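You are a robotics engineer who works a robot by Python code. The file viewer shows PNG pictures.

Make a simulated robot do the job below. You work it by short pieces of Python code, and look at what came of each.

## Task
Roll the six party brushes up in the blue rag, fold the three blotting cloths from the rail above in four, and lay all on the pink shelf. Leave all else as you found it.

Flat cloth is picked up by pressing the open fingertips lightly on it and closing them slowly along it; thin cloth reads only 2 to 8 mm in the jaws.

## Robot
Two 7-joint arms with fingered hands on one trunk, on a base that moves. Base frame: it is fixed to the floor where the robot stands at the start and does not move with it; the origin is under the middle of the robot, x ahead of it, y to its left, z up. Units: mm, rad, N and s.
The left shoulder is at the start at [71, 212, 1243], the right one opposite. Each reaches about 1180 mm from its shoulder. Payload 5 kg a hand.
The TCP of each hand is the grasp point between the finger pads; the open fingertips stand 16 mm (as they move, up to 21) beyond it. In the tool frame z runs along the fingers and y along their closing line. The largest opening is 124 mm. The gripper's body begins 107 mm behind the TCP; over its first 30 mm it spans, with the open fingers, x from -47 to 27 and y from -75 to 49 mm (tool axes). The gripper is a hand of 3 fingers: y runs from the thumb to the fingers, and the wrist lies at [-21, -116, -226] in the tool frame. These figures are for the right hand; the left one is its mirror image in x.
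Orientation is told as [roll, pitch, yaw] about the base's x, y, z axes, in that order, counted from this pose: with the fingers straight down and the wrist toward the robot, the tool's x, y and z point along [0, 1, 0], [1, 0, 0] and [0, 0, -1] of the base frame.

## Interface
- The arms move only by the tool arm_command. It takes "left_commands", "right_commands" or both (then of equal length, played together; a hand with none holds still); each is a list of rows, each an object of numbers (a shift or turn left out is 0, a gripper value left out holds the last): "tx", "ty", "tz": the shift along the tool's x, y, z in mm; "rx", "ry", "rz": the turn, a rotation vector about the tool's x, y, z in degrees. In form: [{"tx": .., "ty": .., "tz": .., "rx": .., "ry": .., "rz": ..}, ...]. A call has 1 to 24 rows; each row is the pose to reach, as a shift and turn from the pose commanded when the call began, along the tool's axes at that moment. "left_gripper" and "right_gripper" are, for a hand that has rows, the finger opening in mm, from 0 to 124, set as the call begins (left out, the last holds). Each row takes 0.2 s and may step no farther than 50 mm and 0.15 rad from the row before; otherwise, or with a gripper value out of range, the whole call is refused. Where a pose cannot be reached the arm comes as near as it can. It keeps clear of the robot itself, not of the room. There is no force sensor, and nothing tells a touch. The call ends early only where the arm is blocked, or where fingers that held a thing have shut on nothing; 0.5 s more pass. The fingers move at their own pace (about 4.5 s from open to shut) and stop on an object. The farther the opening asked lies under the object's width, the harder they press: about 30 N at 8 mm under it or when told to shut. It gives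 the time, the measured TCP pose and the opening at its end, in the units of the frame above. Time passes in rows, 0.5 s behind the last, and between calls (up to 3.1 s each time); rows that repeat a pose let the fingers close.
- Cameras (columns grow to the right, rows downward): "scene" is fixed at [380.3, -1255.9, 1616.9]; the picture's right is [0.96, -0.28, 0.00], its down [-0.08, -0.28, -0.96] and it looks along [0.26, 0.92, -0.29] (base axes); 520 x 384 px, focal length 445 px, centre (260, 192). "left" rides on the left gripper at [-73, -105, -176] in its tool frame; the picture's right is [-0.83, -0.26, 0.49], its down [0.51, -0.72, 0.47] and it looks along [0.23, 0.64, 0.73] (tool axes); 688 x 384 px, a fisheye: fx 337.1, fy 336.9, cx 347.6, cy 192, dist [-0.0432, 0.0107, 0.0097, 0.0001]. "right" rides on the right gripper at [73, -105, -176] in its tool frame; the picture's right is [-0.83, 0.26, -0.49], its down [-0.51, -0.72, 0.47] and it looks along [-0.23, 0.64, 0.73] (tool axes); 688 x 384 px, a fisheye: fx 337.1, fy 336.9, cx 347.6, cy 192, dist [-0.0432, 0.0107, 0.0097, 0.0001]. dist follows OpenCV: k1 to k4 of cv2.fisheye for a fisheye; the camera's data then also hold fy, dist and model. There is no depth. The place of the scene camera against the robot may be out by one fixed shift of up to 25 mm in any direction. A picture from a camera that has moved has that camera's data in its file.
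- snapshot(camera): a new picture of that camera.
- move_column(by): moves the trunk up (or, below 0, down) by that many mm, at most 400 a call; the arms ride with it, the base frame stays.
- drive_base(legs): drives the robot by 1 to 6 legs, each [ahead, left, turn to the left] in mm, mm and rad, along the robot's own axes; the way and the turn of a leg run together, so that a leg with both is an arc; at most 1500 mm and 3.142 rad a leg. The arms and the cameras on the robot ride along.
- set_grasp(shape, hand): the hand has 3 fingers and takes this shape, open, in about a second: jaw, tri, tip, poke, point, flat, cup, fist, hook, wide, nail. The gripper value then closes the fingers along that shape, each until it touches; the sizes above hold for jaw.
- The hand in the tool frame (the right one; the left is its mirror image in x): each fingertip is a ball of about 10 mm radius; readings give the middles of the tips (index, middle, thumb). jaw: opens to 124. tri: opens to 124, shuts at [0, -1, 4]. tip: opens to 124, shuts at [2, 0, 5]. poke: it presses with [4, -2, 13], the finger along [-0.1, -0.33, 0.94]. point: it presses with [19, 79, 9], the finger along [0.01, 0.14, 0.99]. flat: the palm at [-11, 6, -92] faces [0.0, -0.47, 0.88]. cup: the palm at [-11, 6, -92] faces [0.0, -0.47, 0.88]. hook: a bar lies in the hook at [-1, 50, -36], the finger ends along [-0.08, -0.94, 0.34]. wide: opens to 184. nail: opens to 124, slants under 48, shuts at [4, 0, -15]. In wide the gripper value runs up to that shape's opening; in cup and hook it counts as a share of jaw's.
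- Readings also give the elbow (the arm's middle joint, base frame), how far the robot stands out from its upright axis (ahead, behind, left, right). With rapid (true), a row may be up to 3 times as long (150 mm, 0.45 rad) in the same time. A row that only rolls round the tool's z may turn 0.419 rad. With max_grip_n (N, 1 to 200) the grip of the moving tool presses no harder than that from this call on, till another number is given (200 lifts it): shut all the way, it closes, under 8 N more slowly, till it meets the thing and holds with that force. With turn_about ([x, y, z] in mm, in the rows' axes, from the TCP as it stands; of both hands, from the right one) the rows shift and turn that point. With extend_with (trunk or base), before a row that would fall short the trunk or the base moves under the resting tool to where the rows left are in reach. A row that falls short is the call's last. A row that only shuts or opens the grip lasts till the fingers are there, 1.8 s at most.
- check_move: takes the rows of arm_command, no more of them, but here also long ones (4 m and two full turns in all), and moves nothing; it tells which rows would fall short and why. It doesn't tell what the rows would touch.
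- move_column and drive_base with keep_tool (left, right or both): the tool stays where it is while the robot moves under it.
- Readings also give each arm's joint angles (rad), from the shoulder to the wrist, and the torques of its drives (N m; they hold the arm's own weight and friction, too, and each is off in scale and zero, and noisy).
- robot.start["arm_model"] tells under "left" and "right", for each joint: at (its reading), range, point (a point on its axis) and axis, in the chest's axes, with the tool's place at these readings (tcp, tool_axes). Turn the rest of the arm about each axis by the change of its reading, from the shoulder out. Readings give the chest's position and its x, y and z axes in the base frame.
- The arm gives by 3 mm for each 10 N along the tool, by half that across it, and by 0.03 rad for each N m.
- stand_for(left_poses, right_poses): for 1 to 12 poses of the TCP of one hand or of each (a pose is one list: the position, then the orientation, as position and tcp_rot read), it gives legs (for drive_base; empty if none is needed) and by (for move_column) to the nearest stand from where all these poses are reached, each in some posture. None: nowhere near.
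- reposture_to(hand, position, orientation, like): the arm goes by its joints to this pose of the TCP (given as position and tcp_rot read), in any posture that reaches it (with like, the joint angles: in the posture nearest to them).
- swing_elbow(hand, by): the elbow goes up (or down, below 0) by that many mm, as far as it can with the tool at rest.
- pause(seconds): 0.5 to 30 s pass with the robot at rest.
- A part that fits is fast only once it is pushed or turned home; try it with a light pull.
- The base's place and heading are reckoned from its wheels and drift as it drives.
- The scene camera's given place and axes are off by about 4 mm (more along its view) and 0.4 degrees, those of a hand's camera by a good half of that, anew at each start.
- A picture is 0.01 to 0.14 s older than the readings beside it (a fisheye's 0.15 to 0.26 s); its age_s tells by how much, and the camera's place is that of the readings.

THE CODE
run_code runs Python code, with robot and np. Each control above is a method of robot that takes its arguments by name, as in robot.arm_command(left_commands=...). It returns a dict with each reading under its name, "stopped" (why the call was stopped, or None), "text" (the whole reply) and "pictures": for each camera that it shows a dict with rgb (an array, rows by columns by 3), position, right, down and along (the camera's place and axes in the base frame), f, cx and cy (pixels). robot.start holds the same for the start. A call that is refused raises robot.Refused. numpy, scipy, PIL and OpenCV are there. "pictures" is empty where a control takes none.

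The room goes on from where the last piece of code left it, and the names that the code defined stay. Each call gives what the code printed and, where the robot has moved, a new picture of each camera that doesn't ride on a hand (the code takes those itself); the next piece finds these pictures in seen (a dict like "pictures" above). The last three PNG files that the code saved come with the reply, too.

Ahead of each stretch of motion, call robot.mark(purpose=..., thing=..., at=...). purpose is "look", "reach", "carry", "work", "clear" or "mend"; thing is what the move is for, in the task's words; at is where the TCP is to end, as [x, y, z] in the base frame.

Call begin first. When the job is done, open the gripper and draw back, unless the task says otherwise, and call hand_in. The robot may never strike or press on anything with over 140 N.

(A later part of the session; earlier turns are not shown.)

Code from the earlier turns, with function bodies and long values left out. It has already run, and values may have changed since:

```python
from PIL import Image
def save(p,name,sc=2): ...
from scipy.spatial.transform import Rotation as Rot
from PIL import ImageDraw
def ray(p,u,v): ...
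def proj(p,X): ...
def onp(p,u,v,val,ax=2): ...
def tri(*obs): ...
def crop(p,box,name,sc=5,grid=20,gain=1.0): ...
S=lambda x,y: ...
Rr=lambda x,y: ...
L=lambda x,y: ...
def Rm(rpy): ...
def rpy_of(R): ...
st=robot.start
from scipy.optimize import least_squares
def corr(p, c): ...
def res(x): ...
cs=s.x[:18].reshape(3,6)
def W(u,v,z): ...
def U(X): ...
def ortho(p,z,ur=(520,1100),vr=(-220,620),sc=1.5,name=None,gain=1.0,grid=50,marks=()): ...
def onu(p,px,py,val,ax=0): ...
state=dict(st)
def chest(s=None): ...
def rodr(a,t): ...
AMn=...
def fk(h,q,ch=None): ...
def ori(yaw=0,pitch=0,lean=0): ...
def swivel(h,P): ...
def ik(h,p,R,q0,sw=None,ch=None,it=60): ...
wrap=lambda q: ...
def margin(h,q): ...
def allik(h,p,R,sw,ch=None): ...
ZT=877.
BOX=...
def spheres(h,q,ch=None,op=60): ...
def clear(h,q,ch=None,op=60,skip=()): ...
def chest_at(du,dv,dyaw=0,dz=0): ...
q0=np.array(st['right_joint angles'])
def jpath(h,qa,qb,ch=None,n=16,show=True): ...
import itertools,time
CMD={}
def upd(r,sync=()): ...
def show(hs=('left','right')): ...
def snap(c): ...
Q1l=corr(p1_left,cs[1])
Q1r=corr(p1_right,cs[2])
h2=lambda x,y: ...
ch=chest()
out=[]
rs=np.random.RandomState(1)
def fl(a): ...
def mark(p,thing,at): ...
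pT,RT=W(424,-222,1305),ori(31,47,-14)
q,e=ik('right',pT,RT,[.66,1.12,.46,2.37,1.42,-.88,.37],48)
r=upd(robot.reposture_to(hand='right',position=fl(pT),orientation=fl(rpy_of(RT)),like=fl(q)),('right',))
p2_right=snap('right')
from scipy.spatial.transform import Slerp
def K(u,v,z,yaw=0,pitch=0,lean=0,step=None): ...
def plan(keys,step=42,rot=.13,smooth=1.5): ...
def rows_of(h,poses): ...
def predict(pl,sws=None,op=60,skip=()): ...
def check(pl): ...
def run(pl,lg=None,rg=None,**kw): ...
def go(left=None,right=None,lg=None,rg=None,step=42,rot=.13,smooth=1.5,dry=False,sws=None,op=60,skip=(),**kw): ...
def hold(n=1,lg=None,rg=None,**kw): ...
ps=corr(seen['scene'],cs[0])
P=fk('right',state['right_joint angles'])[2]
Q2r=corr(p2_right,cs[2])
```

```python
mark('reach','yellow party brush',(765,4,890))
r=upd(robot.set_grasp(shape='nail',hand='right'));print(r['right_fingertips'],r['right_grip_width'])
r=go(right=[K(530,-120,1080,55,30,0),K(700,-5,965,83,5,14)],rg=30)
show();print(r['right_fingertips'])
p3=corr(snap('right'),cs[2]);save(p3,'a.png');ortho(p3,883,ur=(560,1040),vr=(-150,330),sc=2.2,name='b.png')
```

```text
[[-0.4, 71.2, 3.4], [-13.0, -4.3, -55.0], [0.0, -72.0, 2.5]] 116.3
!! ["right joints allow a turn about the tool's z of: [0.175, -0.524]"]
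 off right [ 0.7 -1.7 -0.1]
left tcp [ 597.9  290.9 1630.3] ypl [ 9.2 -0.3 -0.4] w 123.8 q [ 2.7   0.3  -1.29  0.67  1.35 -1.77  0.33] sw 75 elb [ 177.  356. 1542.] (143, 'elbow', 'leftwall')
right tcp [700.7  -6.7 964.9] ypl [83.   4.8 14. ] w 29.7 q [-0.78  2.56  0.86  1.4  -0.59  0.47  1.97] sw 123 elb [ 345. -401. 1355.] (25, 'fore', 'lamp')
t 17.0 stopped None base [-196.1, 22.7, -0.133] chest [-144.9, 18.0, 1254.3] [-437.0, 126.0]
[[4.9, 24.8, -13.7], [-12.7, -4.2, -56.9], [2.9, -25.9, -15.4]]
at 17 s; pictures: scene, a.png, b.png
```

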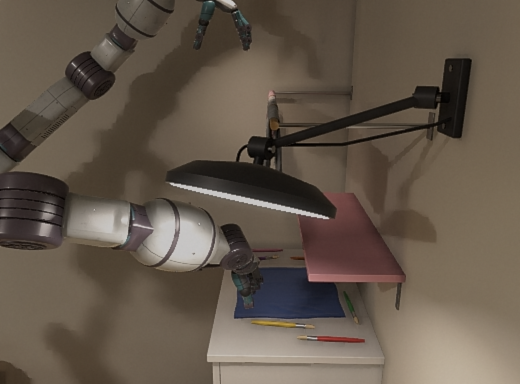

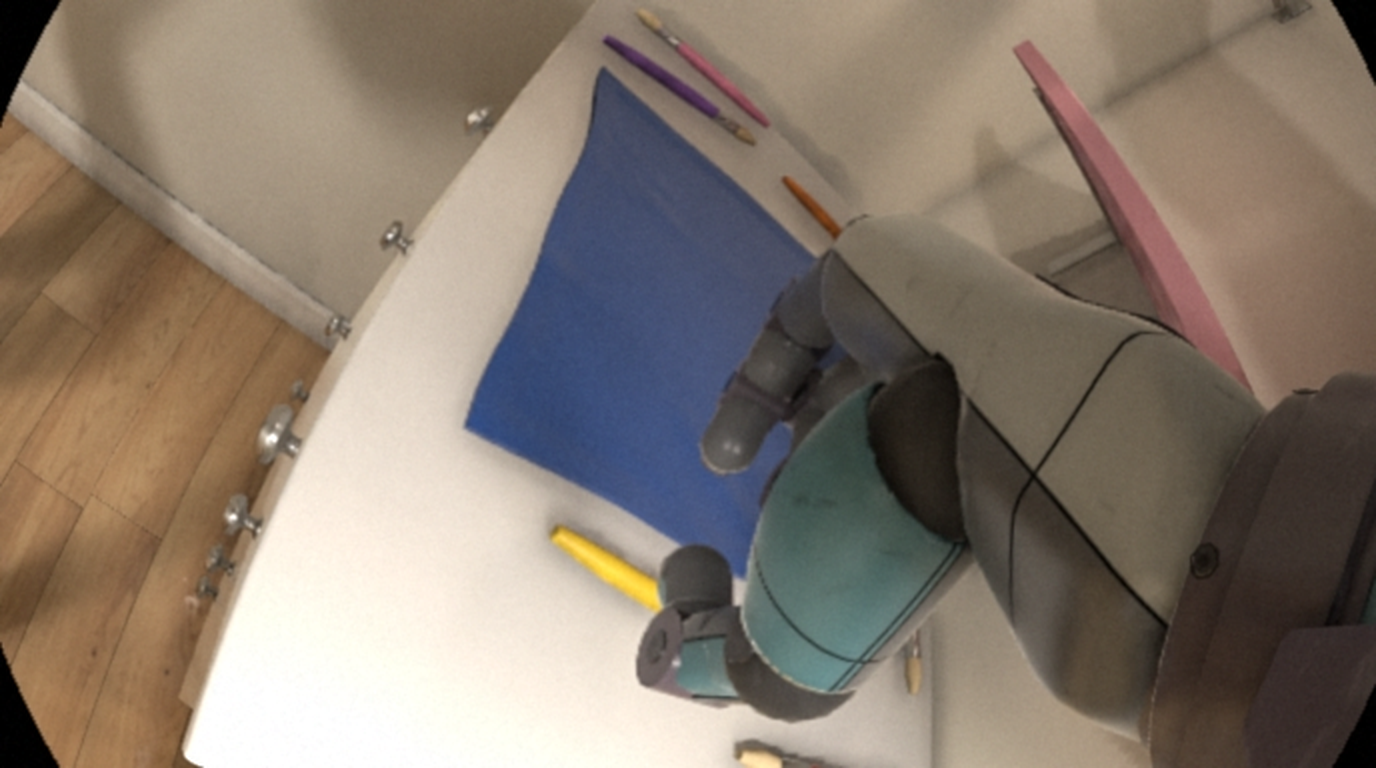

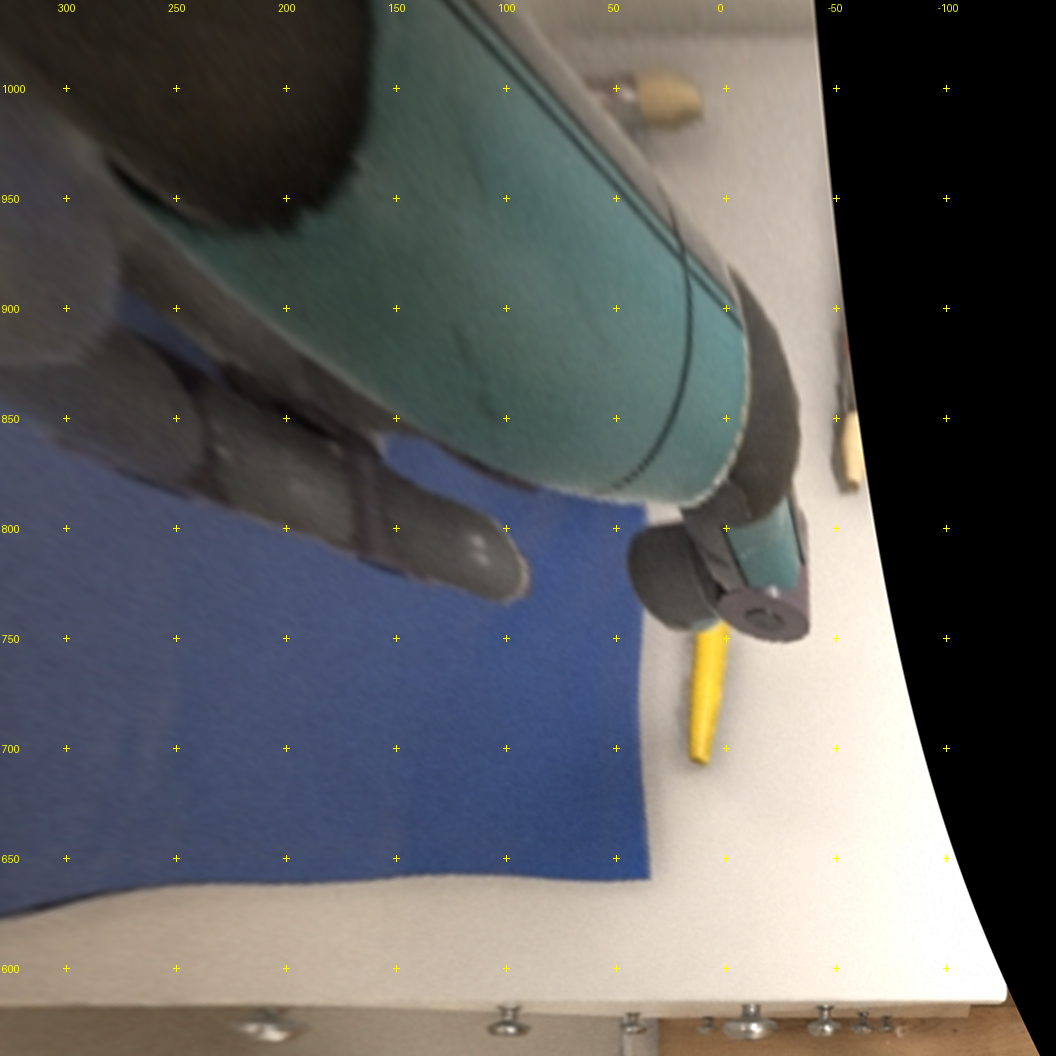

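```python
LOG=[]
qa=np.array([1.127,1.918,-0.485,2.377,1.026,-0.047,1.052]);qb=np.array(state['right_joint angles'])
keep=CMD['right'];CMD['right']=(pT,RT)
pl1=plan({'right':[K(530,-120,1080,55,30,0),K(700,-5,965,83,5,14)]});CMD['right']=keep
def sim(h,q,poses,wr=300,lam=.03,kn=0,qn=None,ch=None,sub=2,w=None):
    q=np.array(q,float);rng=AMn[h]['rng'];out=[];w=np.ones(7) if w is None else np.array(w)
    for p,R in poses:
        for s_ in range(sub):
            if kn:
                pp,RR,P,A=fk(h,q,ch);J=np.vstack([np.cross(A,pp-P).T/wr,A.T]);n=np.linalg.svd(J)[2][-1]
                q+=n*(n@(qn-q))*kn
            for k in range(6):
                pp,RR,P,A=fk(h,q,ch)
                e=np.r_[(p-pp)/wr,Rot.from_matrix(R@RR.T).as_rotvec()]
                J=np.vstack([np.cross(A,pp-P).T/wr,A.T])*w
                dq=w*(J.T@np.linalg.solve(J@J.T+lam**2*np.eye(6),e))
                q=np.clip(q+dq*min(1,.05/max(1e-9,np.abs(dq).max())),rng[:,0],rng[:,1])
        out.append(q.copy())
    return np.array(out)
print(qb)
o=sim('right',qa,pl1['right']);print(o.round(2))
for q in o: print(clear('right',q),round(swivel('right',fk('right',q)[2])))
for kn in(.02,.05,.15): print(kn,sim('right',qa,pl1['right'],kn=kn,qn=AMn['right']['rng'].mean(1))[-1].round(2),sim('right',qa,pl1['right'],kn=kn,qn=q0)[-1].round(2))
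ps=corr(seen['scene'],cs[0]);crop(ps,(90,150,350,340),'a.png',5,gain=1.5)
P=fk('right',qb)[2];print(proj(ps,P[3:]).round(0),U(P[3:]).round(0))
```

```text
[-0.782  2.56   0.864  1.398 -0.588  0.469  1.974]
[[ 1.06  1.9  -0.45  2.37  1.01 -0.05  1.03]
 [ 0.88  1.87 -0.32  2.34  0.99 -0.05  0.99]
 [ 0.62  1.86 -0.13  2.31  0.97 -0.04  0.95]
 [ 0.35  1.86  0.08  2.27  0.94 -0.03  0.92]
 [ 0.1   1.89  0.27  2.23  0.91 -0.02  0.9 ]
 [-0.1   1.94  0.41  2.18  0.88 -0.01  0.88]
 [-0.24  2.01  0.49  2.12  0.87  0.01  0.87]
 [-0.32  2.13  0.51  2.04  0.86  0.07  0.86]
 [-0.36  2.29  0.48  1.93  0.84  0.15  0.88]
 [-0.4   2.44  0.43  1.82  0.82  0.23  0.91]
 [-0.44  2.57  0.4   1.7   0.77  0.3   0.96]
 [-0.5   2.57  0.39  1.58  0.66  0.36  1.06]
 [-0.55  2.57  0.39  1.49  0.54  0.4   1.14]
 [-0.58  2.57  0.41  1.44  0.44  0.41  1.22]]
(121, 'knuckle', 'lamp') 100
(109, 'knuckle', 'lamp') 101
(104, 'knuckle', 'lamp') 103
(101, 'palm', 'lamp') 106
(104, 'palm', 'lamp') 108
(118, 'palm', 'lamp') 111
(130, 'wrist', 'lamp') 114
(112, 'wrist', 'lamp') 120
(92, 'wrist', 'lamp') 127
(69, 'fore', 'lamp') 135
(37, 'fore', 'lamp') 142
(22, 'fore', 'lamp') 143
(20, 'fore', 'lamp') 144
(21, 'fore', 'lamp') 143
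0.02 [-0.58  2.57  0.41  1.44  0.44  0.41  1.22] [-0.57  2.57  0.37  1.45  0.54  0.42  1.14]
0.05 [-0.58  2.57  0.41  1.44  0.45  0.41  1.21] [-0.56  2.57  0.35  1.46  0.61  0.42  1.09]
0.15 [-0.58  2.57  0.4   1.44  0.46  0.41  1.2 ] [-0.56  2.57  0.32  1.46  0.67  0.43  1.05]
[[ 27. 212.]
 [116. 224.]
 [230. 247.]
 [238. 256.]] [[ 344. -402. 1355.]
 [ 461. -330. 1307.]
 [ 651. -136. 1178.]
 [ 666. -101. 1138.]]
at 17 s; pictures: a.png
```

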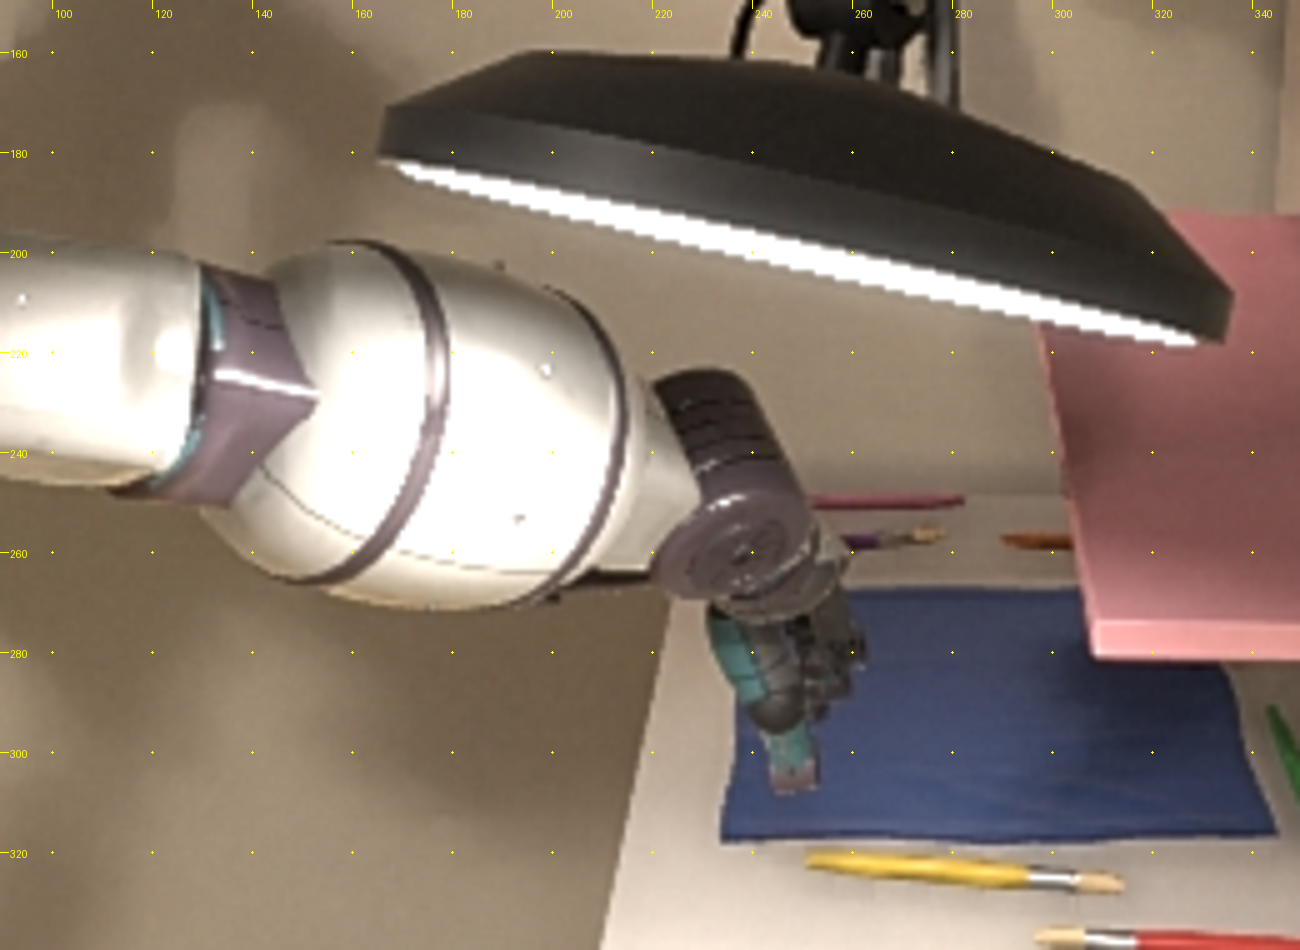

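```python
def jdev(h,qa,qb,n=14):
    pa=fk(h,qa)[0];pb=fk(h,qb)[0];d1=0;low=1e9;cl=(1e9,)
    for i,t in enumerate(np.linspace(0,1,n)):
        q=qa+(qb-qa)*t;p=fk(h,q)[0];d1=max(d1,np.linalg.norm(p-pa-(pb-pa)*t));low=min(low,p[2]-min(pa[2],pb[2]))
        if i: cl=min(cl,clear(h,q,None,30))
    return round(d1),round(low),cl
out=[];rs=np.random.RandomState(2);t0=time.time()
while time.time()-t0<25:
    u,v,z,pt,yw,ln,sw=rs.uniform([250,-500,950,0,20,-30,35],[600,-50,1200,50,100,30,80])
    q,e=ik('right',W(u,v,z),ori(yw,pt,ln),[.4,1.0,0.2,2.0,1,-1.0,.2],sw,None,it=15)
    if e>1e-3 or margin('right',q).min()<.12 or q[1]>1.15 or q[5]>-.45: continue
    dev,cl=jpath('right',qb,q,None,n=12,show=False)
    if dev<190: out.append((dev,jdev('right',qb,q),np.round((u,v,z,pt,yw,ln,sw)),q.round(2)))
print(len(out))
for o in sorted([o for o in out if o[1][1]>-45],key=lambda o:o[1][0])[:20]:print(o)
```

```text
3
(139, (145, 0, (27, 'fore', 'lamp')), array([ 466., -466., 1043.,   36.,   26.,   28.,   74.]), array([-0.34,  1.05,  0.79,  2.35,  0.39, -0.63,  0.48]))
(186, (186, 0, (33, 'fore', 'lamp')), array([ 382., -484., 1072.,   31.,   48.,   21.,   79.]), array([-0.73,  0.97,  1.26,  2.24,  1.91, -0.54, -0.86]))
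(178, (216, 0, (16, 'fore', 'lamp')), array([ 513., -344., 1037.,   36.,   23.,   11.,   69.]), array([ 0.12,  1.13,  0.35,  2.31,  0.52, -0.72,  0.57]))
at 17 s; pictures: none, as the robot has not moved
```

```python
def simrep(h,keys,q=None,start=None,every=2,op=30):
    keep=CMD[h]
    if start is not None: CMD[h]=start
    pl=plan({h:keys});CMD[h]=keep
    o=sim(h,state[h+'_joint angles'] if q is None else q,pl[h])
    for i,qq in enumerate(o):
        if i%every==0 or i==len(o)-1:
            p,R,P,A=fk(h,qq);print(i,U(pl[h][i][0]).round(0),qq.round(2),'sw',round(swivel(h,P)),'elb',U(P[3]).round(0),clear(h,qq,None,op),'err',round(np.linalg.norm(p-pl[h][i][0])))
    return o[-1],pl[h][-1]
for k in [K(420,-430,1000,35,35,15),K(440,-450,960,20,40,15),K(380,-380,950,30,30,0),K(480,-420,960,0,45,0)]:
    simrep('right',[k]);print()
```

```text
0 [692. -17. 966.] [-0.76  2.53  0.84  1.45 -0.6   0.42  1.99] sw 123 elb [ 336. -416. 1361.] (31, 'fore', 'lamp') err 0
2 [650. -81. 971.] [-0.63  2.38  0.7   1.69 -0.64  0.21  2.08] sw 125 elb [ 290. -485. 1387.] (61, 'fore', 'lamp') err 0
4 [ 605. -149.  977.] [-0.46  2.24  0.5   1.89 -0.67  0.02  2.12] sw 126 elb [ 233. -546. 1406.] (115, 'fore', 'lamp') err 0
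6 [ 560. -217.  982.] [-0.26  2.1   0.27  2.05 -0.67 -0.13  2.1 ] sw 126 elb [ 165. -603. 1408.] (166, 'knuckle', 'table') err 0
8 [ 515. -286.  988.] [ 0.07  1.94 -0.08  2.17 -0.67 -0.21  2.04] sw 122 elb [  80. -657. 1387.] (215, 'knuckle', 'table') err 0
10 [ 470. -354.  994.] [ 0.66  1.88 -0.71  2.25 -0.87 -0.27  2.19] sw 120 elb [ -12. -687. 1372.] (245, 'palm', 'lamp') err 0
12 [ 428. -418.  999.] [ 0.93  1.98 -1.09  2.29 -1.17 -0.41  2.51] sw 126 elb [ -73. -686. 1398.] (270, 'thumb', 'desk') err 0
13 [ 420. -430. 1000.] [ 0.95  2.   -1.14  2.29 -1.22 -0.44  2.56] sw 127 elb [ -83. -684. 1404.] (270, 'thumb', 'desk') err 0

0 [693. -18. 965.] [-0.76  2.53  0.84  1.46 -0.6   0.41  2.  ] sw 124 elb [ 336. -416. 1361.] (32, 'fore', 'lamp') err 0
2 [653. -85. 964.] [-0.61  2.39  0.65  1.71 -0.64  0.13  2.11] sw 127 elb [ 291. -481. 1393.] (67, 'fore', 'lamp') err 0
4 [ 612. -156.  963.] [-0.45  2.29  0.42  1.92 -0.63 -0.14  2.13] sw 131 elb [ 241. -532. 1418.] (124, 'fore', 'lamp') err 0
6 [ 570. -227.  962.] [-0.3   2.15  0.21  2.08 -0.6  -0.35  2.09] sw 131 elb [ 182. -588. 1414.] (152, 'knuckle', 'table') err 0
8 [ 528. -299.  962.] [-0.08  1.96 -0.04  2.19 -0.6  -0.49  2.01] sw 126 elb [ 105. -647. 1383.] (202, 'knuckle', 'table') err 0
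10 [ 487. -370.  961.] [ 0.3   1.9  -0.51  2.27 -0.74 -0.64  2.13] sw 128 elb [  37. -675. 1376.] (231, 'thumb', 'desk') err 0
12 [ 447. -437.  960.] [ 0.44  1.97 -0.81  2.3  -0.88 -0.86  2.36] sw 137 elb [  11. -672. 1405.] (225, 'thumb', 'desk') err 0
13 [ 440. -450.  960.] [ 0.46  1.98 -0.86  2.3  -0.9  -0.91  2.4 ] sw 139 elb [   8. -671. 1410.] (224, 'thumb', 'desk') err 0

0 [691. -15. 965.] [-0.76  2.53  0.85  1.45 -0.59  0.43  1.99] sw 123 elb [ 337. -415. 1360.] (32, 'fore', 'lamp') err 0
2 [643. -72. 962.] [-0.66  2.39  0.72  1.68 -0.62  0.24  2.08] sw 124 elb [ 296. -482. 1380.] (63, 'fore', 'lamp') err 0
4 [ 592. -132.  960.] [-0.52  2.24  0.55  1.88 -0.63  0.06  2.14] sw 125 elb [ 243. -543. 1392.] (118, 'fore', 'lamp') err 0
6 [ 540. -192.  957.] [-0.36  2.09  0.35  2.05 -0.63 -0.08  2.14] sw 125 elb [ 179. -600. 1391.] (138, 'knuckle', 'table') err 0
8 [ 488. -253.  955.] [-0.07  1.93  0.04  2.18 -0.63 -0.15  2.1 ] sw 122 elb [  98. -654. 1370.] (180, 'knuckle', 'table') err 0
10 [ 437. -313.  953.] [ 0.58  1.82 -0.66  2.27 -0.78 -0.18  2.2 ] sw 119 elb [   3. -691. 1347.] (233, 'thumb', 'desk') err 0
12 [ 389. -370.  950.] [ 1.01  1.91 -1.19  2.32 -1.19 -0.28  2.62] sw 123 elb [ -69. -696. 1362.] (228, 'thumb', 'desk') err 0
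13 [ 380. -380.  950.] [ 1.04  1.93 -1.25  2.32 -1.26 -0.3   2.69] sw 125 elb [ -80. -695. 1367.] (227, 'thumb', 'desk') err 0

0 [694. -16. 965.] [-0.76  2.53  0.84  1.45 -0.6   0.41  2.  ] sw 123 elb [ 336. -416. 1360.] (32, 'fore', 'lamp') err 0
2 [661. -78. 964.] [-0.63  2.4   0.67  1.69 -0.62  0.11  2.12] sw 127 elb [ 295. -479. 1387.] (67, 'fore', 'lamp') err 0
4 [ 626. -145.  963.] [-0.49  2.29  0.46  1.9  -0.58 -0.19  2.15] sw 130 elb [ 248. -530. 1406.] (124, 'thumb', 'table') err 0
6 [ 590. -212.  962.] [-0.39  2.14  0.31  2.06 -0.53 -0.43  2.11] sw 128 elb [ 195. -587. 1393.] (149, 'knuckle', 'table') err 0
8 [ 554. -280.  962.] [-0.28  1.94  0.17  2.17 -0.52 -0.61  2.06] sw 123 elb [ 126. -646. 1352.] (191, 'knuckle', 'table') err 0
10 [ 519. -347.  961.] [ 0.1   1.74 -0.22  2.25 -0.56 -0.74  2.04] sw 116 elb [  45. -688. 1299.] (227, 'thumb', 'desk') err 0
12 [ 486. -409.  960.] [ 0.27  1.83 -0.55  2.29 -0.67 -1.    2.33] sw 127 elb [  36. -683. 1343.] (221, 'thumb', 'desk') err 0
13 [ 480. -420.  960.] [ 0.28  1.85 -0.59  2.3  -0.68 -1.05  2.37] sw 129 elb [  35. -683. 1349.] (220, 'thumb', 'desk') err 0
at 17 s; pictures: none, as the robot has not moved
```

```python
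def simswing(h,q,dz,lam=.05):
    q=np.array(q,float);p0,R0_,P,A=fk(h,q);z0=P[3][2];rng=AMn[h]['rng'];n=int(abs(dz)/8);tr=[]
    for i in range(1,n+1):
        for k in range(3):
            pp,RR,P,A=fk(h,q)
            g=np.zeros(7);g[:3]=np.cross(A[:3],P[3]-P[:3])[:,2]/300
            J=np.vstack([np.cross(A,pp-P).T/300,A.T,g*.5]);e=np.r_[(p0-pp)/300,Rot.from_matrix(R0_@RR.T).as_rotvec(),.5*(z0+dz*i/n-P[3][2])/300]
            dq=J.T@np.linalg.solve(J@J.T+lam**2*np.eye(7),e);q=np.clip(q+dq,rng[:,0],rng[:,1])
        tr.append(np.r_[q,np.linalg.norm(p0-fk(h,q)[0])])
    return np.array(tr)
for k in [(540,-310,965,28,32,5),(520,-320,965,28,32,5),(500,-330,970,28,32,5),(540,-350,970,28,32,5),(500,-290,970,28,32,5),(480,-250,970,28,25,5),(500,-330,970,35,25,15)]:
    pl=plan({'right':[K(*k)]});q=sim('right',qb,pl['right'])[-1]
    tr=simswing('right',q,-430,lam=.01)
    print(k,q.round(2),'->',tr[-1].round(2),'min|q6|',np.abs(tr[:,5]).min().round(2),'min|q2-90|',np.abs(tr[:,1]-1.571).min().round(2),'q1 rng',tr[:,0].min().round(2),tr[:,0].max().round(2),U(fk('right',tr[-1,:7])[2][3]).round(0))
```

```text
(540, -310, 965, 28, 32, 5) [-0.06  1.84  0.01  2.16 -0.48 -0.45  2.08] -> [  0.31   0.77   0.34   2.47   2.86   1.05  -2.98 252.22] min|q6| 0.04 min|q2-90| 0.02 q1 rng -1.15 0.32 [ -53. -571.  909.]
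(520, -320, 965, 28, 32, 5) [ 0.1   1.82 -0.17  2.19 -0.51 -0.44  2.08] -> [  2.97   2.28  -2.57   2.26   0.89  -0.86   0.02 193.48] min|q6| 0.37 min|q2-90| 0.02 q1 rng 0.12 2.97 [-181. -626.  988.]
(500, -330, 970, 28, 32, 5) [ 0.28  1.84 -0.36  2.23 -0.57 -0.44  2.14] -> [  2.97   2.28  -2.57   2.27   0.92  -0.83   0.01 161.7 ] min|q6| 0.35 min|q2-90| 0.08 q1 rng 0.31 2.97 [-181. -627.  988.]
(540, -350, 970, 28, 32, 5) [ 0.19  1.79 -0.22  2.12 -0.53 -0.34  2.09] -> [  2.97   2.31  -2.57   2.2    0.99  -0.9   -0.09 225.1 ] min|q6| 0.29 min|q2-90| 0.03 q1 rng 0.21 2.97 [-187. -620.  981.]
(500, -290, 970, 28, 32, 5) [ 0.04  1.88 -0.13  2.27 -0.49 -0.54  2.09] -> [  2.97   2.23  -2.57   2.32   0.78  -0.83   0.16 166.71] min|q6| 0.46 min|q2-90| 0.01 q1 rng 0.05 2.97 [-167. -639. 1004.]
(480, -250, 970, 28, 25, 5) [-0.08  2.16 -0.06  2.34 -0.37 -0.64  2.23] -> [ 0.41  1.09  0.    2.33 -2.48  0.89  3.   29.86] min|q6| 0.37 min|q2-90| 0.0 q1 rng -1.15 0.88 [   3. -646. 1023.]
(500, -330, 970, 35, 25, 15) [ 0.08  2.08 -0.25  2.25 -0.53 -0.53  2.14] -> [  2.97   2.06  -2.57   2.28   0.8   -0.81   0.12 113.19] min|q6| 0.43 min|q2-90| 0.05 q1 rng 0.1 2.97 [-119. -673. 1060.]
at 17 s; pictures: none, as the robot has not moved
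```

```python
print(jdev('right',q0,np.array([0.69,1.11,0.42,2.38,1.4,-0.89,0.39])),jdev('right',q0,qa),jpath('right',q0,qa,show=False))
for A_ in [(560,-280,990,35,30,5),(540,-310,1000,28,32,5),(600,-220,990,45,25,5)]:
    qA=sim('right',qb,plan({'right':[K(*A_)]})['right'])[-1];print(A_,qA.round(2))
    out=[];t0=time.time()
    while time.time()-t0<9:
        u,v,z,pt,yw,ln,sw=rs.uniform([480,-330,950,0,20,-20,35],[700,0,1080,40,90,25,70])
        q,e=ik('right',W(u,v,z),ori(yw,pt,ln),[.7,.8,0.,2.0,.8,-1.1,.2],sw,None,it=15)
        if e>1e-3 or margin('right',q).min()<.12 or q[1]>1.05 or q[5]>-.6: continue
        d=jdev('right',qA,q,n=8)
        if d[0]<150 and d[1]>-30: out.append((d,np.round((u,v,z,pt,yw,ln,sw)),q.round(2)))
    for o in sorted(out,key=lambda o:o[0][0])[:5]:print('  ',o)
    for o in sorted(out,key=lambda o:-o[1][1])[:2]:print('  >',o)
```

```text
(321, 0, (105, 'knuckle', 'lamp')) (146, 0, (132, 'knuckle', 'lamp')) (101, (117, 'knuckle', 'lamp'))
(560, -280, 990, 35, 30, 5) [-0.13  1.92  0.13  2.1  -0.49 -0.3   2.13]
   ((81, -5, (176, 'knuckle', 'table')), array([ 486., -190.,  974.,   35.,   21.,   -8.,   62.]), array([ 0.4 ,  0.97, -0.08,  2.34,  0.47, -0.72,  0.68]))
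   ((86, 0, (177, 'knuckle', 'table')), array([ 488., -247.,  959.,   25.,   35.,   17.,   64.]), array([ 0.43,  1.04, -0.06,  2.35,  0.51, -0.91,  0.35]))
   ((91, -6, (192, 'palm', 'lamp')), array([ 544., -291.,  992.,   34.,   49.,   18.,   61.]), array([ 0.38,  1.01,  0.14,  2.13,  1.13, -0.61, -0.3 ]))
   ((104, 0, (167, 'palm', 'lamp')), array([ 565., -323., 1025.,   38.,   38.,   12.,   49.]), array([ 0.44,  0.85,  0.26,  2.11,  1.07, -0.74, -0.23]))
   ((111, 0, (161, 'elbow', 'desk')), array([ 510., -175., 1026.,   38.,   36.,    3.,   49.]), array([ 0.55,  0.83, -0.  ,  2.3 ,  0.76, -0.81,  0.18]))
  > ((120, 0, (109, 'elbow', 'desk')), array([ 537., -172., 1066.,   40.,   25.,   16.,   45.]), array([ 0.74,  0.74, -0.21,  2.38,  0.16, -1.15,  0.46]))
  > ((111, 0, (161, 'elbow', 'desk')), array([ 510., -175., 1026.,   38.,   36.,    3.,   49.]), array([ 0.55,  0.83, -0.  ,  2.3 ,  0.76, -0.81,  0.18]))
(540, -310, 1000, 28, 32, 5) [ 0.07  1.91 -0.1   2.18 -0.46 -0.44  2.13]
   ((52, 0, (162, 'palm', 'lamp')), array([ 511., -224., 1075.,   38.,   42.,   11.,   60.]), array([ 0.51,  1.04,  0.08,  2.31,  0.87, -0.74,  0.18]))
   ((60, -6, (194, 'elbow', 'desk')), array([ 563., -266., 1009.,   39.,   50.,   23.,   54.]), array([ 0.45,  0.89,  0.1 ,  2.14,  0.95, -0.6 , -0.27]))
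   ((72, 0, (136, 'elbow', 'desk')), array([ 533., -181., 1023.,   39.,   35.,   16.,   45.]), array([ 0.58,  0.75, -0.07,  2.32,  0.41, -0.89,  0.24]))
   ((88, -9, (196, 'palm', 'lamp')), array([ 500., -279.,  972.,   22.,   44.,    4.,   62.]), array([ 0.43,  1.04,  0.12,  2.14,  1.25, -0.88, -0.19]))
   ((91, 0, (167, 'elbow', 'desk')), array([ 584., -304.,  973.,   28.,   26.,   11.,   51.]), array([ 0.57,  0.86,  0.03,  2.11,  0.65, -0.93,  0.16]))
  > ((133, -20, (158, 'thumb', 'table')), array([ 496.,  -30., 1012.,   29.,   31.,   -8.,   70.]), array([ 1.19,  1.  , -0.84,  2.29,  0.5 , -0.87,  0.91]))
  > ((148, 0, (162, 'elbow', 'desk')), array([ 518.,  -53., 1077.,   32.,   63.,   14.,   54.]), array([ 1.04,  0.87, -0.42,  2.2 ,  1.03, -0.9 , -0.05]))
(600, -220, 990, 45, 25, 5) [-0.38  2.05  0.42  1.96 -0.54 -0.11  2.2 ]
at 17 s; pictures: none, as the robot has not moved
```

```python
mark('mend','right arm posture (elbow too high near the lamp)',(540,-180,1020))
qs=np.array(state['right_joint angles']);pl=plan({'right':[K(540,-310,1000,28,32,5)]});run(pl)
qA=np.array(state['right_joint angles']);LOG.append(('right',qs,pl['right'],qA,chest()))
show(['right'])
out=[];t0=time.time()
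while time.time()-t0<20:
    u,v,z,pt,yw,ln,sw=rs.uniform([480,-300,960,10,20,-10,35],[660,-50,1080,45,75,25,55])
    q,e=ik('right',W(u,v,z),ori(yw,pt,ln),[.7,.8,0.,2.0,.8,-1.1,.2],sw,None,it=15)
    if e>1e-3 or margin('right',q).min()<.12 or q[1]>.95 or q[5]>-.7: continue
    d=jdev('right',qA,q,n=8)
    if d[0]<150 and d[1]>-25: out.append((d,np.round((u,v,z,pt,yw,ln,sw)),q.round(2)))
for o in sorted(out,key=lambda o:o[0][0])[:6]:print('  ',o)
for o in sorted(out,key=lambda o:np.linalg.norm(o[1][:3]-[720,0,950]))[:6]:print('  >',o)
```

```text
!! ["right joints allow a turn about the tool's z of: [2.094, -5.236]"]
 off right [ 0.8 -2.8  0. ]
right tcp [ 540.8 -312.8 1000. ] ypl [28.4 32.   5.4] w 29.7 q [ 0.1   1.91 -0.12  2.18 -0.46 -0.43  2.12] sw 121 elb [  73. -662. 1375.] (207, 'palm', 'lamp')
t 20.1 stopped None base [-196.0, 22.7, -0.133] chest [-143.7, 18.1, 1252.0] [-437.0, 126.0]
   ((23, 0, (193, 'fore', 'desk')), array([ 508., -276., 1017.,   43.,   29.,   15.,   47.]), array([ 0.32,  0.75,  0.21,  2.36,  0.45, -0.76,  0.22]))
   ((34, -2, (194, 'fore', 'desk')), array([ 490., -242., 1010.,   41.,   40.,   14.,   47.]), array([ 0.31,  0.76,  0.23,  2.34,  0.78, -0.72, -0.05]))
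   ((36, 0, (179, 'palm', 'lamp')), array([ 529., -251., 1054.,   43.,   24.,    0.,   52.]), array([ 0.43,  0.87,  0.16,  2.3 ,  0.65, -0.73,  0.36]))
   ((46, -2, (167, 'elbow', 'desk')), array([ 548., -239.,  988.,   45.,   20.,   21.,   55.]), array([ 0.51,  0.85, -0.22,  2.32, -0.21, -0.93,  0.76]))
   ((47, 0, (155, 'fore', 'desk')), array([ 520., -289.,  960.,   34.,   31.,   24.,   39.]), array([ 0.37,  0.6 ,  0.17,  2.32,  0.36, -0.91, -0.01]))
   ((49, 0, (151, 'palm', 'lamp')), array([ 572., -286., 1063.,   41.,   23.,    5.,   53.]), array([ 0.53,  0.92,  0.11,  2.21,  0.62, -0.78,  0.36]))
  > ((115, -20, (105, 'thumb', 'table')), array([ 617., -123.,  977.,   42.,   41.,   23.,   52.]), array([ 0.8 ,  0.77, -0.43,  2.1 ,  0.08, -0.7 ,  0.46]))
  > ((149, -21, (65, 'elbow', 'desk')), array([ 629., -127.,  997.,   32.,   23.,   12.,   39.]), array([ 0.91,  0.59, -0.34,  2.09,  0.2 , -1.14,  0.37]))
  > ((148, -20, (67, 'elbow', 'desk')), array([ 642., -142.,  986.,   35.,   25.,   -2.,   36.]), array([ 0.82,  0.59, -0.17,  2.  ,  0.58, -0.91,  0.18]))
  > ((139, 0, (115, 'elbow', 'desk')), array([ 633., -119., 1040.,   37.,   26.,   17.,   50.]), array([ 1.02,  0.73, -0.5 ,  2.12,  0.13, -1.08,  0.55]))
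  > ((143, -17, (58, 'elbow', 'desk')), array([ 605., -126.,  979.,   30.,   21.,    4.,   36.]), array([ 0.82,  0.56, -0.25,  2.12,  0.3 , -1.13,  0.35]))
  > ((140, -1, (112, 'elbow', 'desk')), array([ 619., -113., 1036.,   37.,   26.,   23.,   51.]), array([ 1.04,  0.71, -0.58,  2.16, -0.01, -1.2 ,  0.57]))
at 20 s; pictures: scene
```

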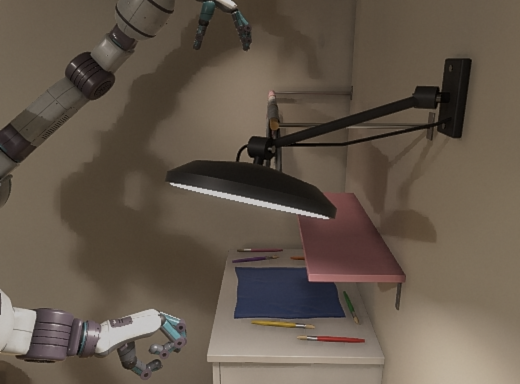

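```python
pB,RB=K(605,-135,1030,30,37,18)[:2]
qB,e=ik('right',pB,RB,[.9,.7,-.4,2.1,.1,-1.1,.5],46);print(qB.round(2),jdev('right',qA,qB))
q_,s_=simrep('right',[K(720,0,940,83,5,14),K(765,4,887,83,0,20)],q=qB,start=(pB,RB),every=3)
q_,s_=simrep('right',[K(750,20,940,70,0,15),K(730,200,930,0,0,0)],q=q_,start=s_,every=4)
```

```text
[ 0.88  0.71 -0.36  2.19  0.19 -1.04  0.41] (121, 0, (95, 'elbow', 'desk'))
0 [ 610. -130. 1026.] [ 0.91  0.73 -0.38  2.17  0.24 -1.03  0.38] sw 47 elb [ 144. -503.  925.] (100, 'elbow', 'desk') err 0
3 [647. -85. 997.] [ 1.13  0.78 -0.58  1.95  0.68 -0.92  0.04] sw 54 elb [ 203. -507.  982.] (143, 'thumb', 'table') err 0
6 [687. -39. 966.] [ 1.36  0.69 -0.75  1.65  1.12 -0.98 -0.46] sw 56 elb [ 269. -460. 1022.] (122, 'thumb', 'table') err 0
9 [734.   1. 924.] [ 1.51  0.51 -0.85  1.28  1.31 -1.13 -0.87] sw 55 elb [ 324. -376. 1048.] (87, 'knuckle', 'table') err 0
11 [765.   4. 887.] [ 1.53  0.46 -0.89  1.17  1.24 -1.08 -0.95] sw 56 elb [ 331. -350. 1046.] (47, 'knuckle', 'table') err 0
0 [762.   7. 897.] [ 1.53  0.46 -0.89  1.19  1.22 -1.09 -0.87] sw 56 elb [ 332. -351. 1050.] (58, 'knuckle', 'table') err 0
4 [745.  64. 938.] [ 1.57  0.4  -0.92  1.3   0.89 -1.16 -0.14] sw 55 elb [ 343. -319. 1056.] (77, 'palm', 'shelf') err 0
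8 [737. 139. 933.] [ 1.57  0.23 -0.93  1.26  0.54 -1.31  0.5 ] sw 51 elb [ 348. -241. 1047.] (76, 'palm', 'shelf') err 0
12 [730. 200. 930.] [ 1.59  0.06 -0.92  1.11  0.35 -1.46  0.91] sw 48 elb [ 345. -159. 1055.] (80, 'palm', 'shelf') err 0
at 20 s; pictures: none, as the robot has not moved
```

```python
r=upd(robot.reposture_to(hand='right',position=fl(pB),orientation=fl(rpy_of(RB)),like=fl(qB)));CMD['right']=(pB,RB)
show(['right'])
assert np.abs(np.array(state['right_joint angles'])-qB).max()<.3
p4=corr(snap('right'),cs[2])
def N(h,u,v,z,yaw=0,pitch=0,lean=0,step=None):
    # pose given by the middle between the two nail tips
    R=ori(yaw,pitch,lean);return (W(u,v,z)-R@np.array([4 if h=='right' else -4,0,-15.]),R,step)
mark('reach','yellow party brush',(768,2,872))
go(right=[N('right',720,-10,975,75,8,16),N('right',765,3,925,83,0,17)],rg=25)
show(['right']);print(state['right_fingertips'])
p5=corr(snap('right'),cs[2]);save(p4,'a.png');save(p5,'b.png')
```

```text
right tcp [ 605.6 -135.1 1029.4] ypl [30.  37.1 18. ] w 29.7 q [ 1.08  0.95 -0.67  2.19  0.14 -0.99  0.74] sw 64 elb [ 163. -569. 1015.] (166, 'thumb', 'table')
t 24.6 stopped None base [-196.0, 22.7, -0.133] chest [-143.8, 18.1, 1251.9] [-437.0, 126.0]
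Traceback (most recent call last):
  File "code27", line 4, in <module>
    assert np.abs(np.array(state['right_joint angles'])-qB).max()<.3
           ^^^^^^^^^^^^^^^^^^^^^^^^^^^^^^^^^^^^^^^^^^^^^^^^^^^^^^^^^
AssertionError
at 25 s; pictures: scene
```

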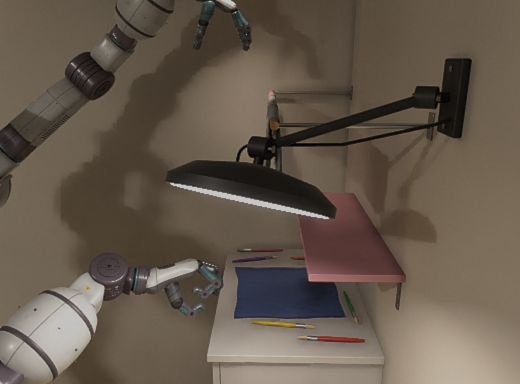

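```python
p4=corr(snap('right'),cs[2]);save(p4,'a.png')
def N(h,u,v,z,yaw=0,pitch=0,lean=0,step=None):
    # pose given by the middle between the two nail tips
    R=ori(yaw,pitch,lean);return (W(u,v,z)-R@np.array([4 if h=='right' else -4,0,-15.]),R,step)
def spheres(h,q,ch=None,op=60):
    p,R,P,A=fk(h,q,ch);S,E,Wr=P[1],P[3],P[5];m=1 if h=='right' else -1
    o=[('upper',S+(E-S)*t,58) for t in(.4,.7)]+[('elbow',E+A[3]*d,68) for d in(-35,35)]+[('fore',E+(Wr-E)*t,r) for t,r in((.25,52),(.55,76),(.7,72),(.85,48))]+[('wrist',Wr+A[5]*d,41) for d in(-32,0,32)]
    for n,t,r in [('flange',(-21,-80,-178),36),('body',(-10,-35,-130),38),('palm',(-8,15,-115),35),('cam',(73,-105,-176),28),('knuckle',(-4,30+op*.3,-65),22),('thumb',(0,-28-op*.3,-65),20)]:
        o.append((n,p+R@(np.array(t)*[m,1,1]),r))
    return o
q_,s_=simrep('right',[N('right',720,-10,975,75,8,16),N('right',765,3,887,83,0,17)],every=3)
q_,s_=simrep('right',[K(750,20,940,70,0,15),K(730,200,930,0,0,0)],q=q_,start=s_,every=4)
```

```text
0 [ 610. -130. 1027.] [ 1.11  0.95 -0.69  2.16  0.19 -0.97  0.7 ] sw 64 elb [ 169. -568. 1020.] (160, 'thumb', 'table') err 0
3 [ 655.  -84. 1002.] [ 1.35  0.91 -0.89  1.94  0.64 -0.81  0.28] sw 68 elb [ 224. -545. 1061.] (145, 'thumb', 'table') err 0
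6 [703. -36. 976.] [ 1.57  0.78 -1.05  1.62  1.18 -0.82 -0.31] sw 70 elb [ 289. -485. 1095.] (125, 'palm', 'shelf') err 0
9 [752.  -4. 915.] [ 1.64  0.57 -1.11  1.24  1.44 -0.96 -0.81] sw 68 elb [ 336. -395. 1096.] (77, 'thumb', 'table') err 0
11 [773.   2. 874.] [ 1.65  0.49 -1.13  1.08  1.47 -0.98 -0.97] sw 68 elb [ 347. -356. 1090.] (38, 'knuckle', 'table') err 0
0 [769.   6. 887.] [ 1.66  0.5  -1.14  1.12  1.43 -0.98 -0.87] sw 69 elb [ 347. -362. 1096.] (51, 'knuckle', 'table') err 0
4 [745.  66. 937.] [ 1.72  0.47 -1.2   1.3   1.04 -1.02 -0.01] sw 70 elb [ 358. -346. 1116.] (78, 'palm', 'shelf') err 0
8 [737. 140. 933.] [ 1.72  0.31 -1.21  1.26  0.73 -1.2   0.65] sw 68 elb [ 368. -270. 1107.] (75, 'palm', 'shelf') err 0
12 [730. 200. 930.] [ 1.73  0.14 -1.2   1.11  0.58 -1.39  1.07] sw 65 elb [ 368. -187. 1108.] (79, 'palm', 'shelf') err 0
at 25 s; pictures: a.png
```

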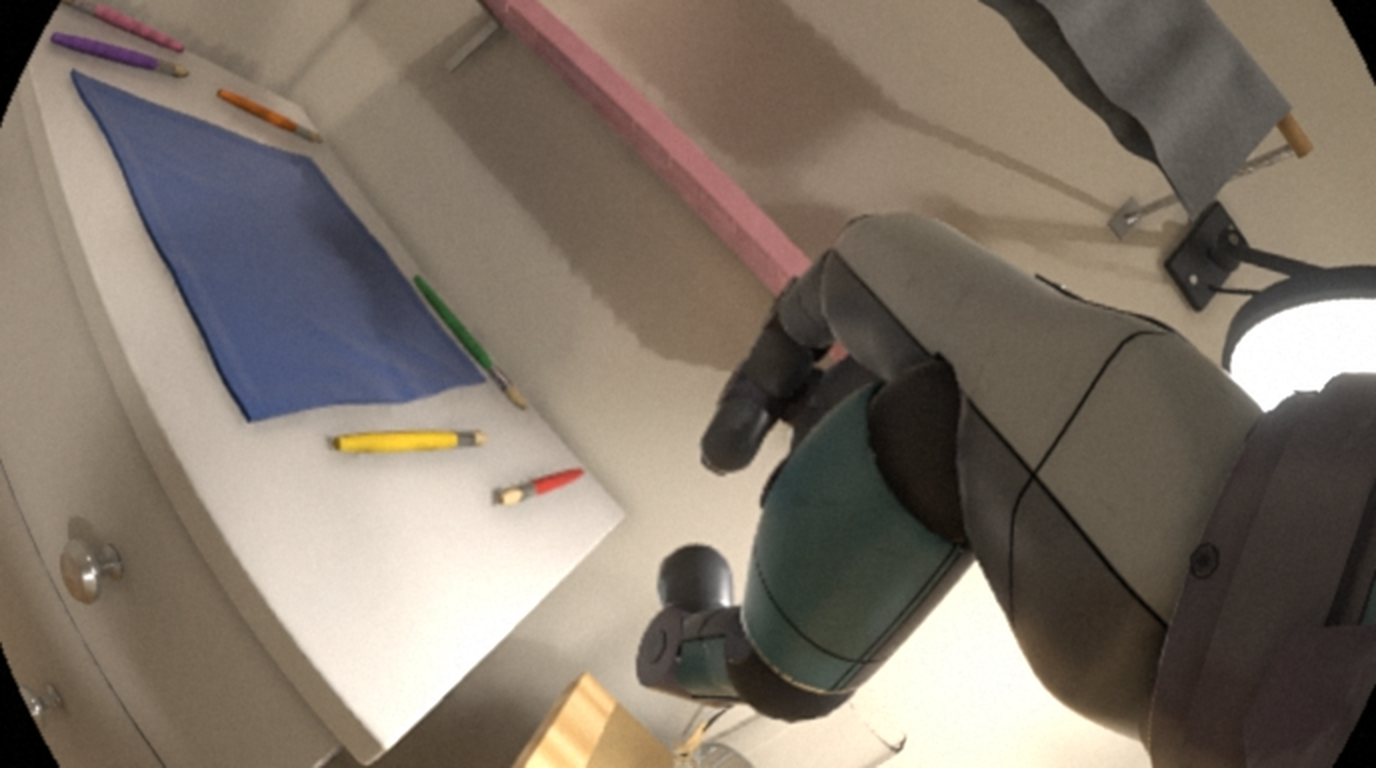

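```python
views={'p4':(p4,'R'),'p3':(p3,'R'),'p2':(Q2r,'R'),'p1r':(Q1r,'R'),'p1l':(Q1l,'L')}
obs={'p4':dict(rNR=(249,421),rNL=(73,70),rFL=(311,155),rFR=(486,383),tNR=(385,750),tFR=(624,515),ye=(335,443),yt=(485,438),re=(582,472),ge=(418,279),gt=(524,406),oe=(219,94),ot=(321,140),ue=(53,38),ut=(187,73),pe=(183,49)),
'p3':dict(rNR=(465,429),rNL=(604,67),tNR=(186,750),ye=(555,534),ue=(605,40),ut=(755,143),pt=(639,12),pe=(768,125),oe=(785,180),gt=(914,693),rt=(741,757)),
'p2':dict(rNR=(421,759),rNL=(265,587),rFL=(437,573),rFR=(592,690),tNL=(199,521),ye=(474,761),yt=(584,733),ge=(533,636),oe=(358,552),ot=(442,553),ue=(246,568),ut=(331,550),pt=(231,530),pe=(325,529),sNL=(418,402)),
'p1r':dict(rNR=(337,466),rNL=(189,342),rFL=(323,226),rFR=(458,326),tNR=(401,571),tNL=(117,295),ye=(372,453),yt=(448,387),rt=(456,427),re=(521,363),ge=(406,275),oe=(250,238),ue=(168,328),pe=(215,227),sNL=(265,129)),
'p1l':dict(rNR=(1137,584),rNL=(922,680),tNR=(1251,572),ye=(1140,541),yt=(1107,427),rt=(1148,444),oe=(839,566),ue=(894,697),pe=(802,602))}
def BA(views,obs,verbose=True):
    nm=sorted({k for o in obs.values() for k in o});vs=list(views)
    X0=[]
    for n in nm:
        ob=[(views[v][0],*h2(*obs[v][n])) for v in vs if n in obs[v]]
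        X0.append(tri(*ob)[0] if len(ob)>1 else onp(*ob[0],878))
    def hgt(n): return None if n[0]=='s' else 0 if n[0]=='t' else 2 if (n[0]=='r' and len(n)==3) else 6
    def res(x):
        cc=x[:12].reshape(2,6);cv=x[12:12+6*len(vs)].reshape(-1,6);zt=x[12+6*len(vs)];X=x[13+6*len(vs):].reshape(-1,3);r=[]
        for v,c in zip(vs,cv):
            p=corr(corr(views[v][0],cc['RL'.index(views[v][1])]),c)
            ids=[nm.index(n) for n in obs[v]]
            r+=list(((proj(p,X[ids])-np.array([h2(*obs[v][n]) for n in obs[v]]))/.8).ravel())
            r+=list(c[:3]/1.5)+list(c[3:]/.003)
        for c in cc: r+=list(c[:3]/3)+list(c[3:]/.005)
        for n,Xi in zip(nm,X):
            if hgt(n) is not None: r.append((Xi[2]-zt-hgt(n))/1.5)
        return np.array(r)
    s=least_squares(res,np.r_[np.zeros(12+6*len(vs)),877,np.ravel(X0)],x_scale='jac',loss='soft_l1')
    k=12+6*len(vs);cov=np.linalg.inv(s.jac.T@s.jac)
    F=dict(zip(nm,U(s.x[k+1:].reshape(-1,3))))
    if verbose:
        print('zt',s.x[k].round(1),'+-',(cov[k,k]**.5).round(1),'cost',s.cost);print(s.x[:k].reshape(-1,6).round(4))
        for n in nm: print(n,F[n].round(1))
    return s.x[k],F,s.x[:12].reshape(2,6)
zt,F,cc=BA(views,obs)
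```

```text
zt 875.9 +- 3.1 cost 26.441019381904823
[[ 0.4782 -0.2723  1.9657 -0.0005 -0.0014 -0.0026]
 [ 0.3833  0.051  -0.6409 -0.0017  0.0012 -0.002 ]
 [-0.1269  0.1621  0.0792 -0.0009  0.0004  0.0023]
 [-0.1829 -0.4044  0.1671 -0.0001 -0.0025 -0.0002]
 [ 0.5274  0.0189  0.4191  0.0025  0.0016 -0.0123]
 [-0.0708  0.1434 -0.2411 -0.0012 -0.0004  0.0005]
 [ 0.0954  0.0132 -0.1574 -0.0006  0.0004 -0.0007]]
ge [977.  184.6 882. ]
gt [995.   15.4 881.6]
oe [824.  437.4 880.3]
ot [990.5 423.4 882. ]
pe [792.8 503.1 882.2]
pt [620.2 494.  882.3]
rFL [940.3 372.5 878.5]
rFR [964.9  53.2 877. ]
rNL [621.3 358.4 880.4]
rNR [642.9  38.2 878.1]
re [988.5 -66.7 882.5]
rt [820.8 -56.8 882.2]
sNL [ 830.3  411.8 1141.6]
tFR [1019.7 -122.8  875.9]
tNL [580.8 524.4 876.2]
tNR [ 586.5 -124.8  875.6]
ue [609.7 400.4 881. ]
ut [778.  444.9 881.8]
ye [695.2  13.5 881.4]
yt [867.   -6.5 881.8]
at 25 s; pictures: none, as the robot has not moved
```

```python
ZT=876.
CAMC={'right':cs[2]+cc[0],'left':cs[1]+cc[1],'scene':cs[0]}
def cam(c): return corr(snap(c),CAMC[c])
def tipsW(h):
    R=Rm(state[h+'_tcp_rot']);return U(np.array(state[h+'_position'])+np.array(state[h+'_fingertips'])@R.T)
def view(p,name,marks=(),sc=2,box=None,gain=1.0):
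    a=np.clip(p['rgb']*float(gain),0,255).astype(np.uint8);box=box or (0,0,a.shape[1],a.shape[0])
    im=Image.fromarray(a).crop(box);im=im.resize((int(im.width*sc),int(im.height*sc)),Image.BICUBIC);d=ImageDraw.Draw(im)
    for m in marks:
        x,y=(proj(p,W(*m))+.5-box[:2])*sc;d.ellipse([x-3,y-3,x+3,y+3],outline='red')
    im.save(name)
mark('reach','yellow party brush',(775,4,872))
go(right=[N('right',720,-10,975,75,8,14),N('right',772,4.5,912,83.4,0,14)],rg=25)
show(['right']);print(tipsW('right').round(1))
p5=cam('right');view(p5,'a.png',[F['ye'],F['yt'],F['rNR'],(772,4.5,882)]+list(tipsW('right')[[0,2]]))
ps=cam('scene');view(ps,'b.png',list(tipsW('right')[[0,2]]),sc=6,box=(200,220,400,370),gain=1.4)
```

```text
!! ["right joints allow a turn about the tool's z of: [3.316, -0.698]"]
right tcp [779.8   3.4 897.9] ypl [83.4 -0.1 14.1] w 25.0 q [ 1.69  0.46 -1.12  1.01  1.52 -1.05 -0.99] sw 67 elb [ 356. -341. 1106.] (37, 'wrist', 'shelf')
t 28.0 stopped None base [-196.0, 22.7, -0.133] chest [-143.8, 18.0, 1251.6] [-437.0, 126.0]
[[774.4  26.4 910.1]
 [777.8  -0.5 956.2]
 [770.4 -19.9 913.6]]
at 28 s; pictures: scene, a.png, b.png
```

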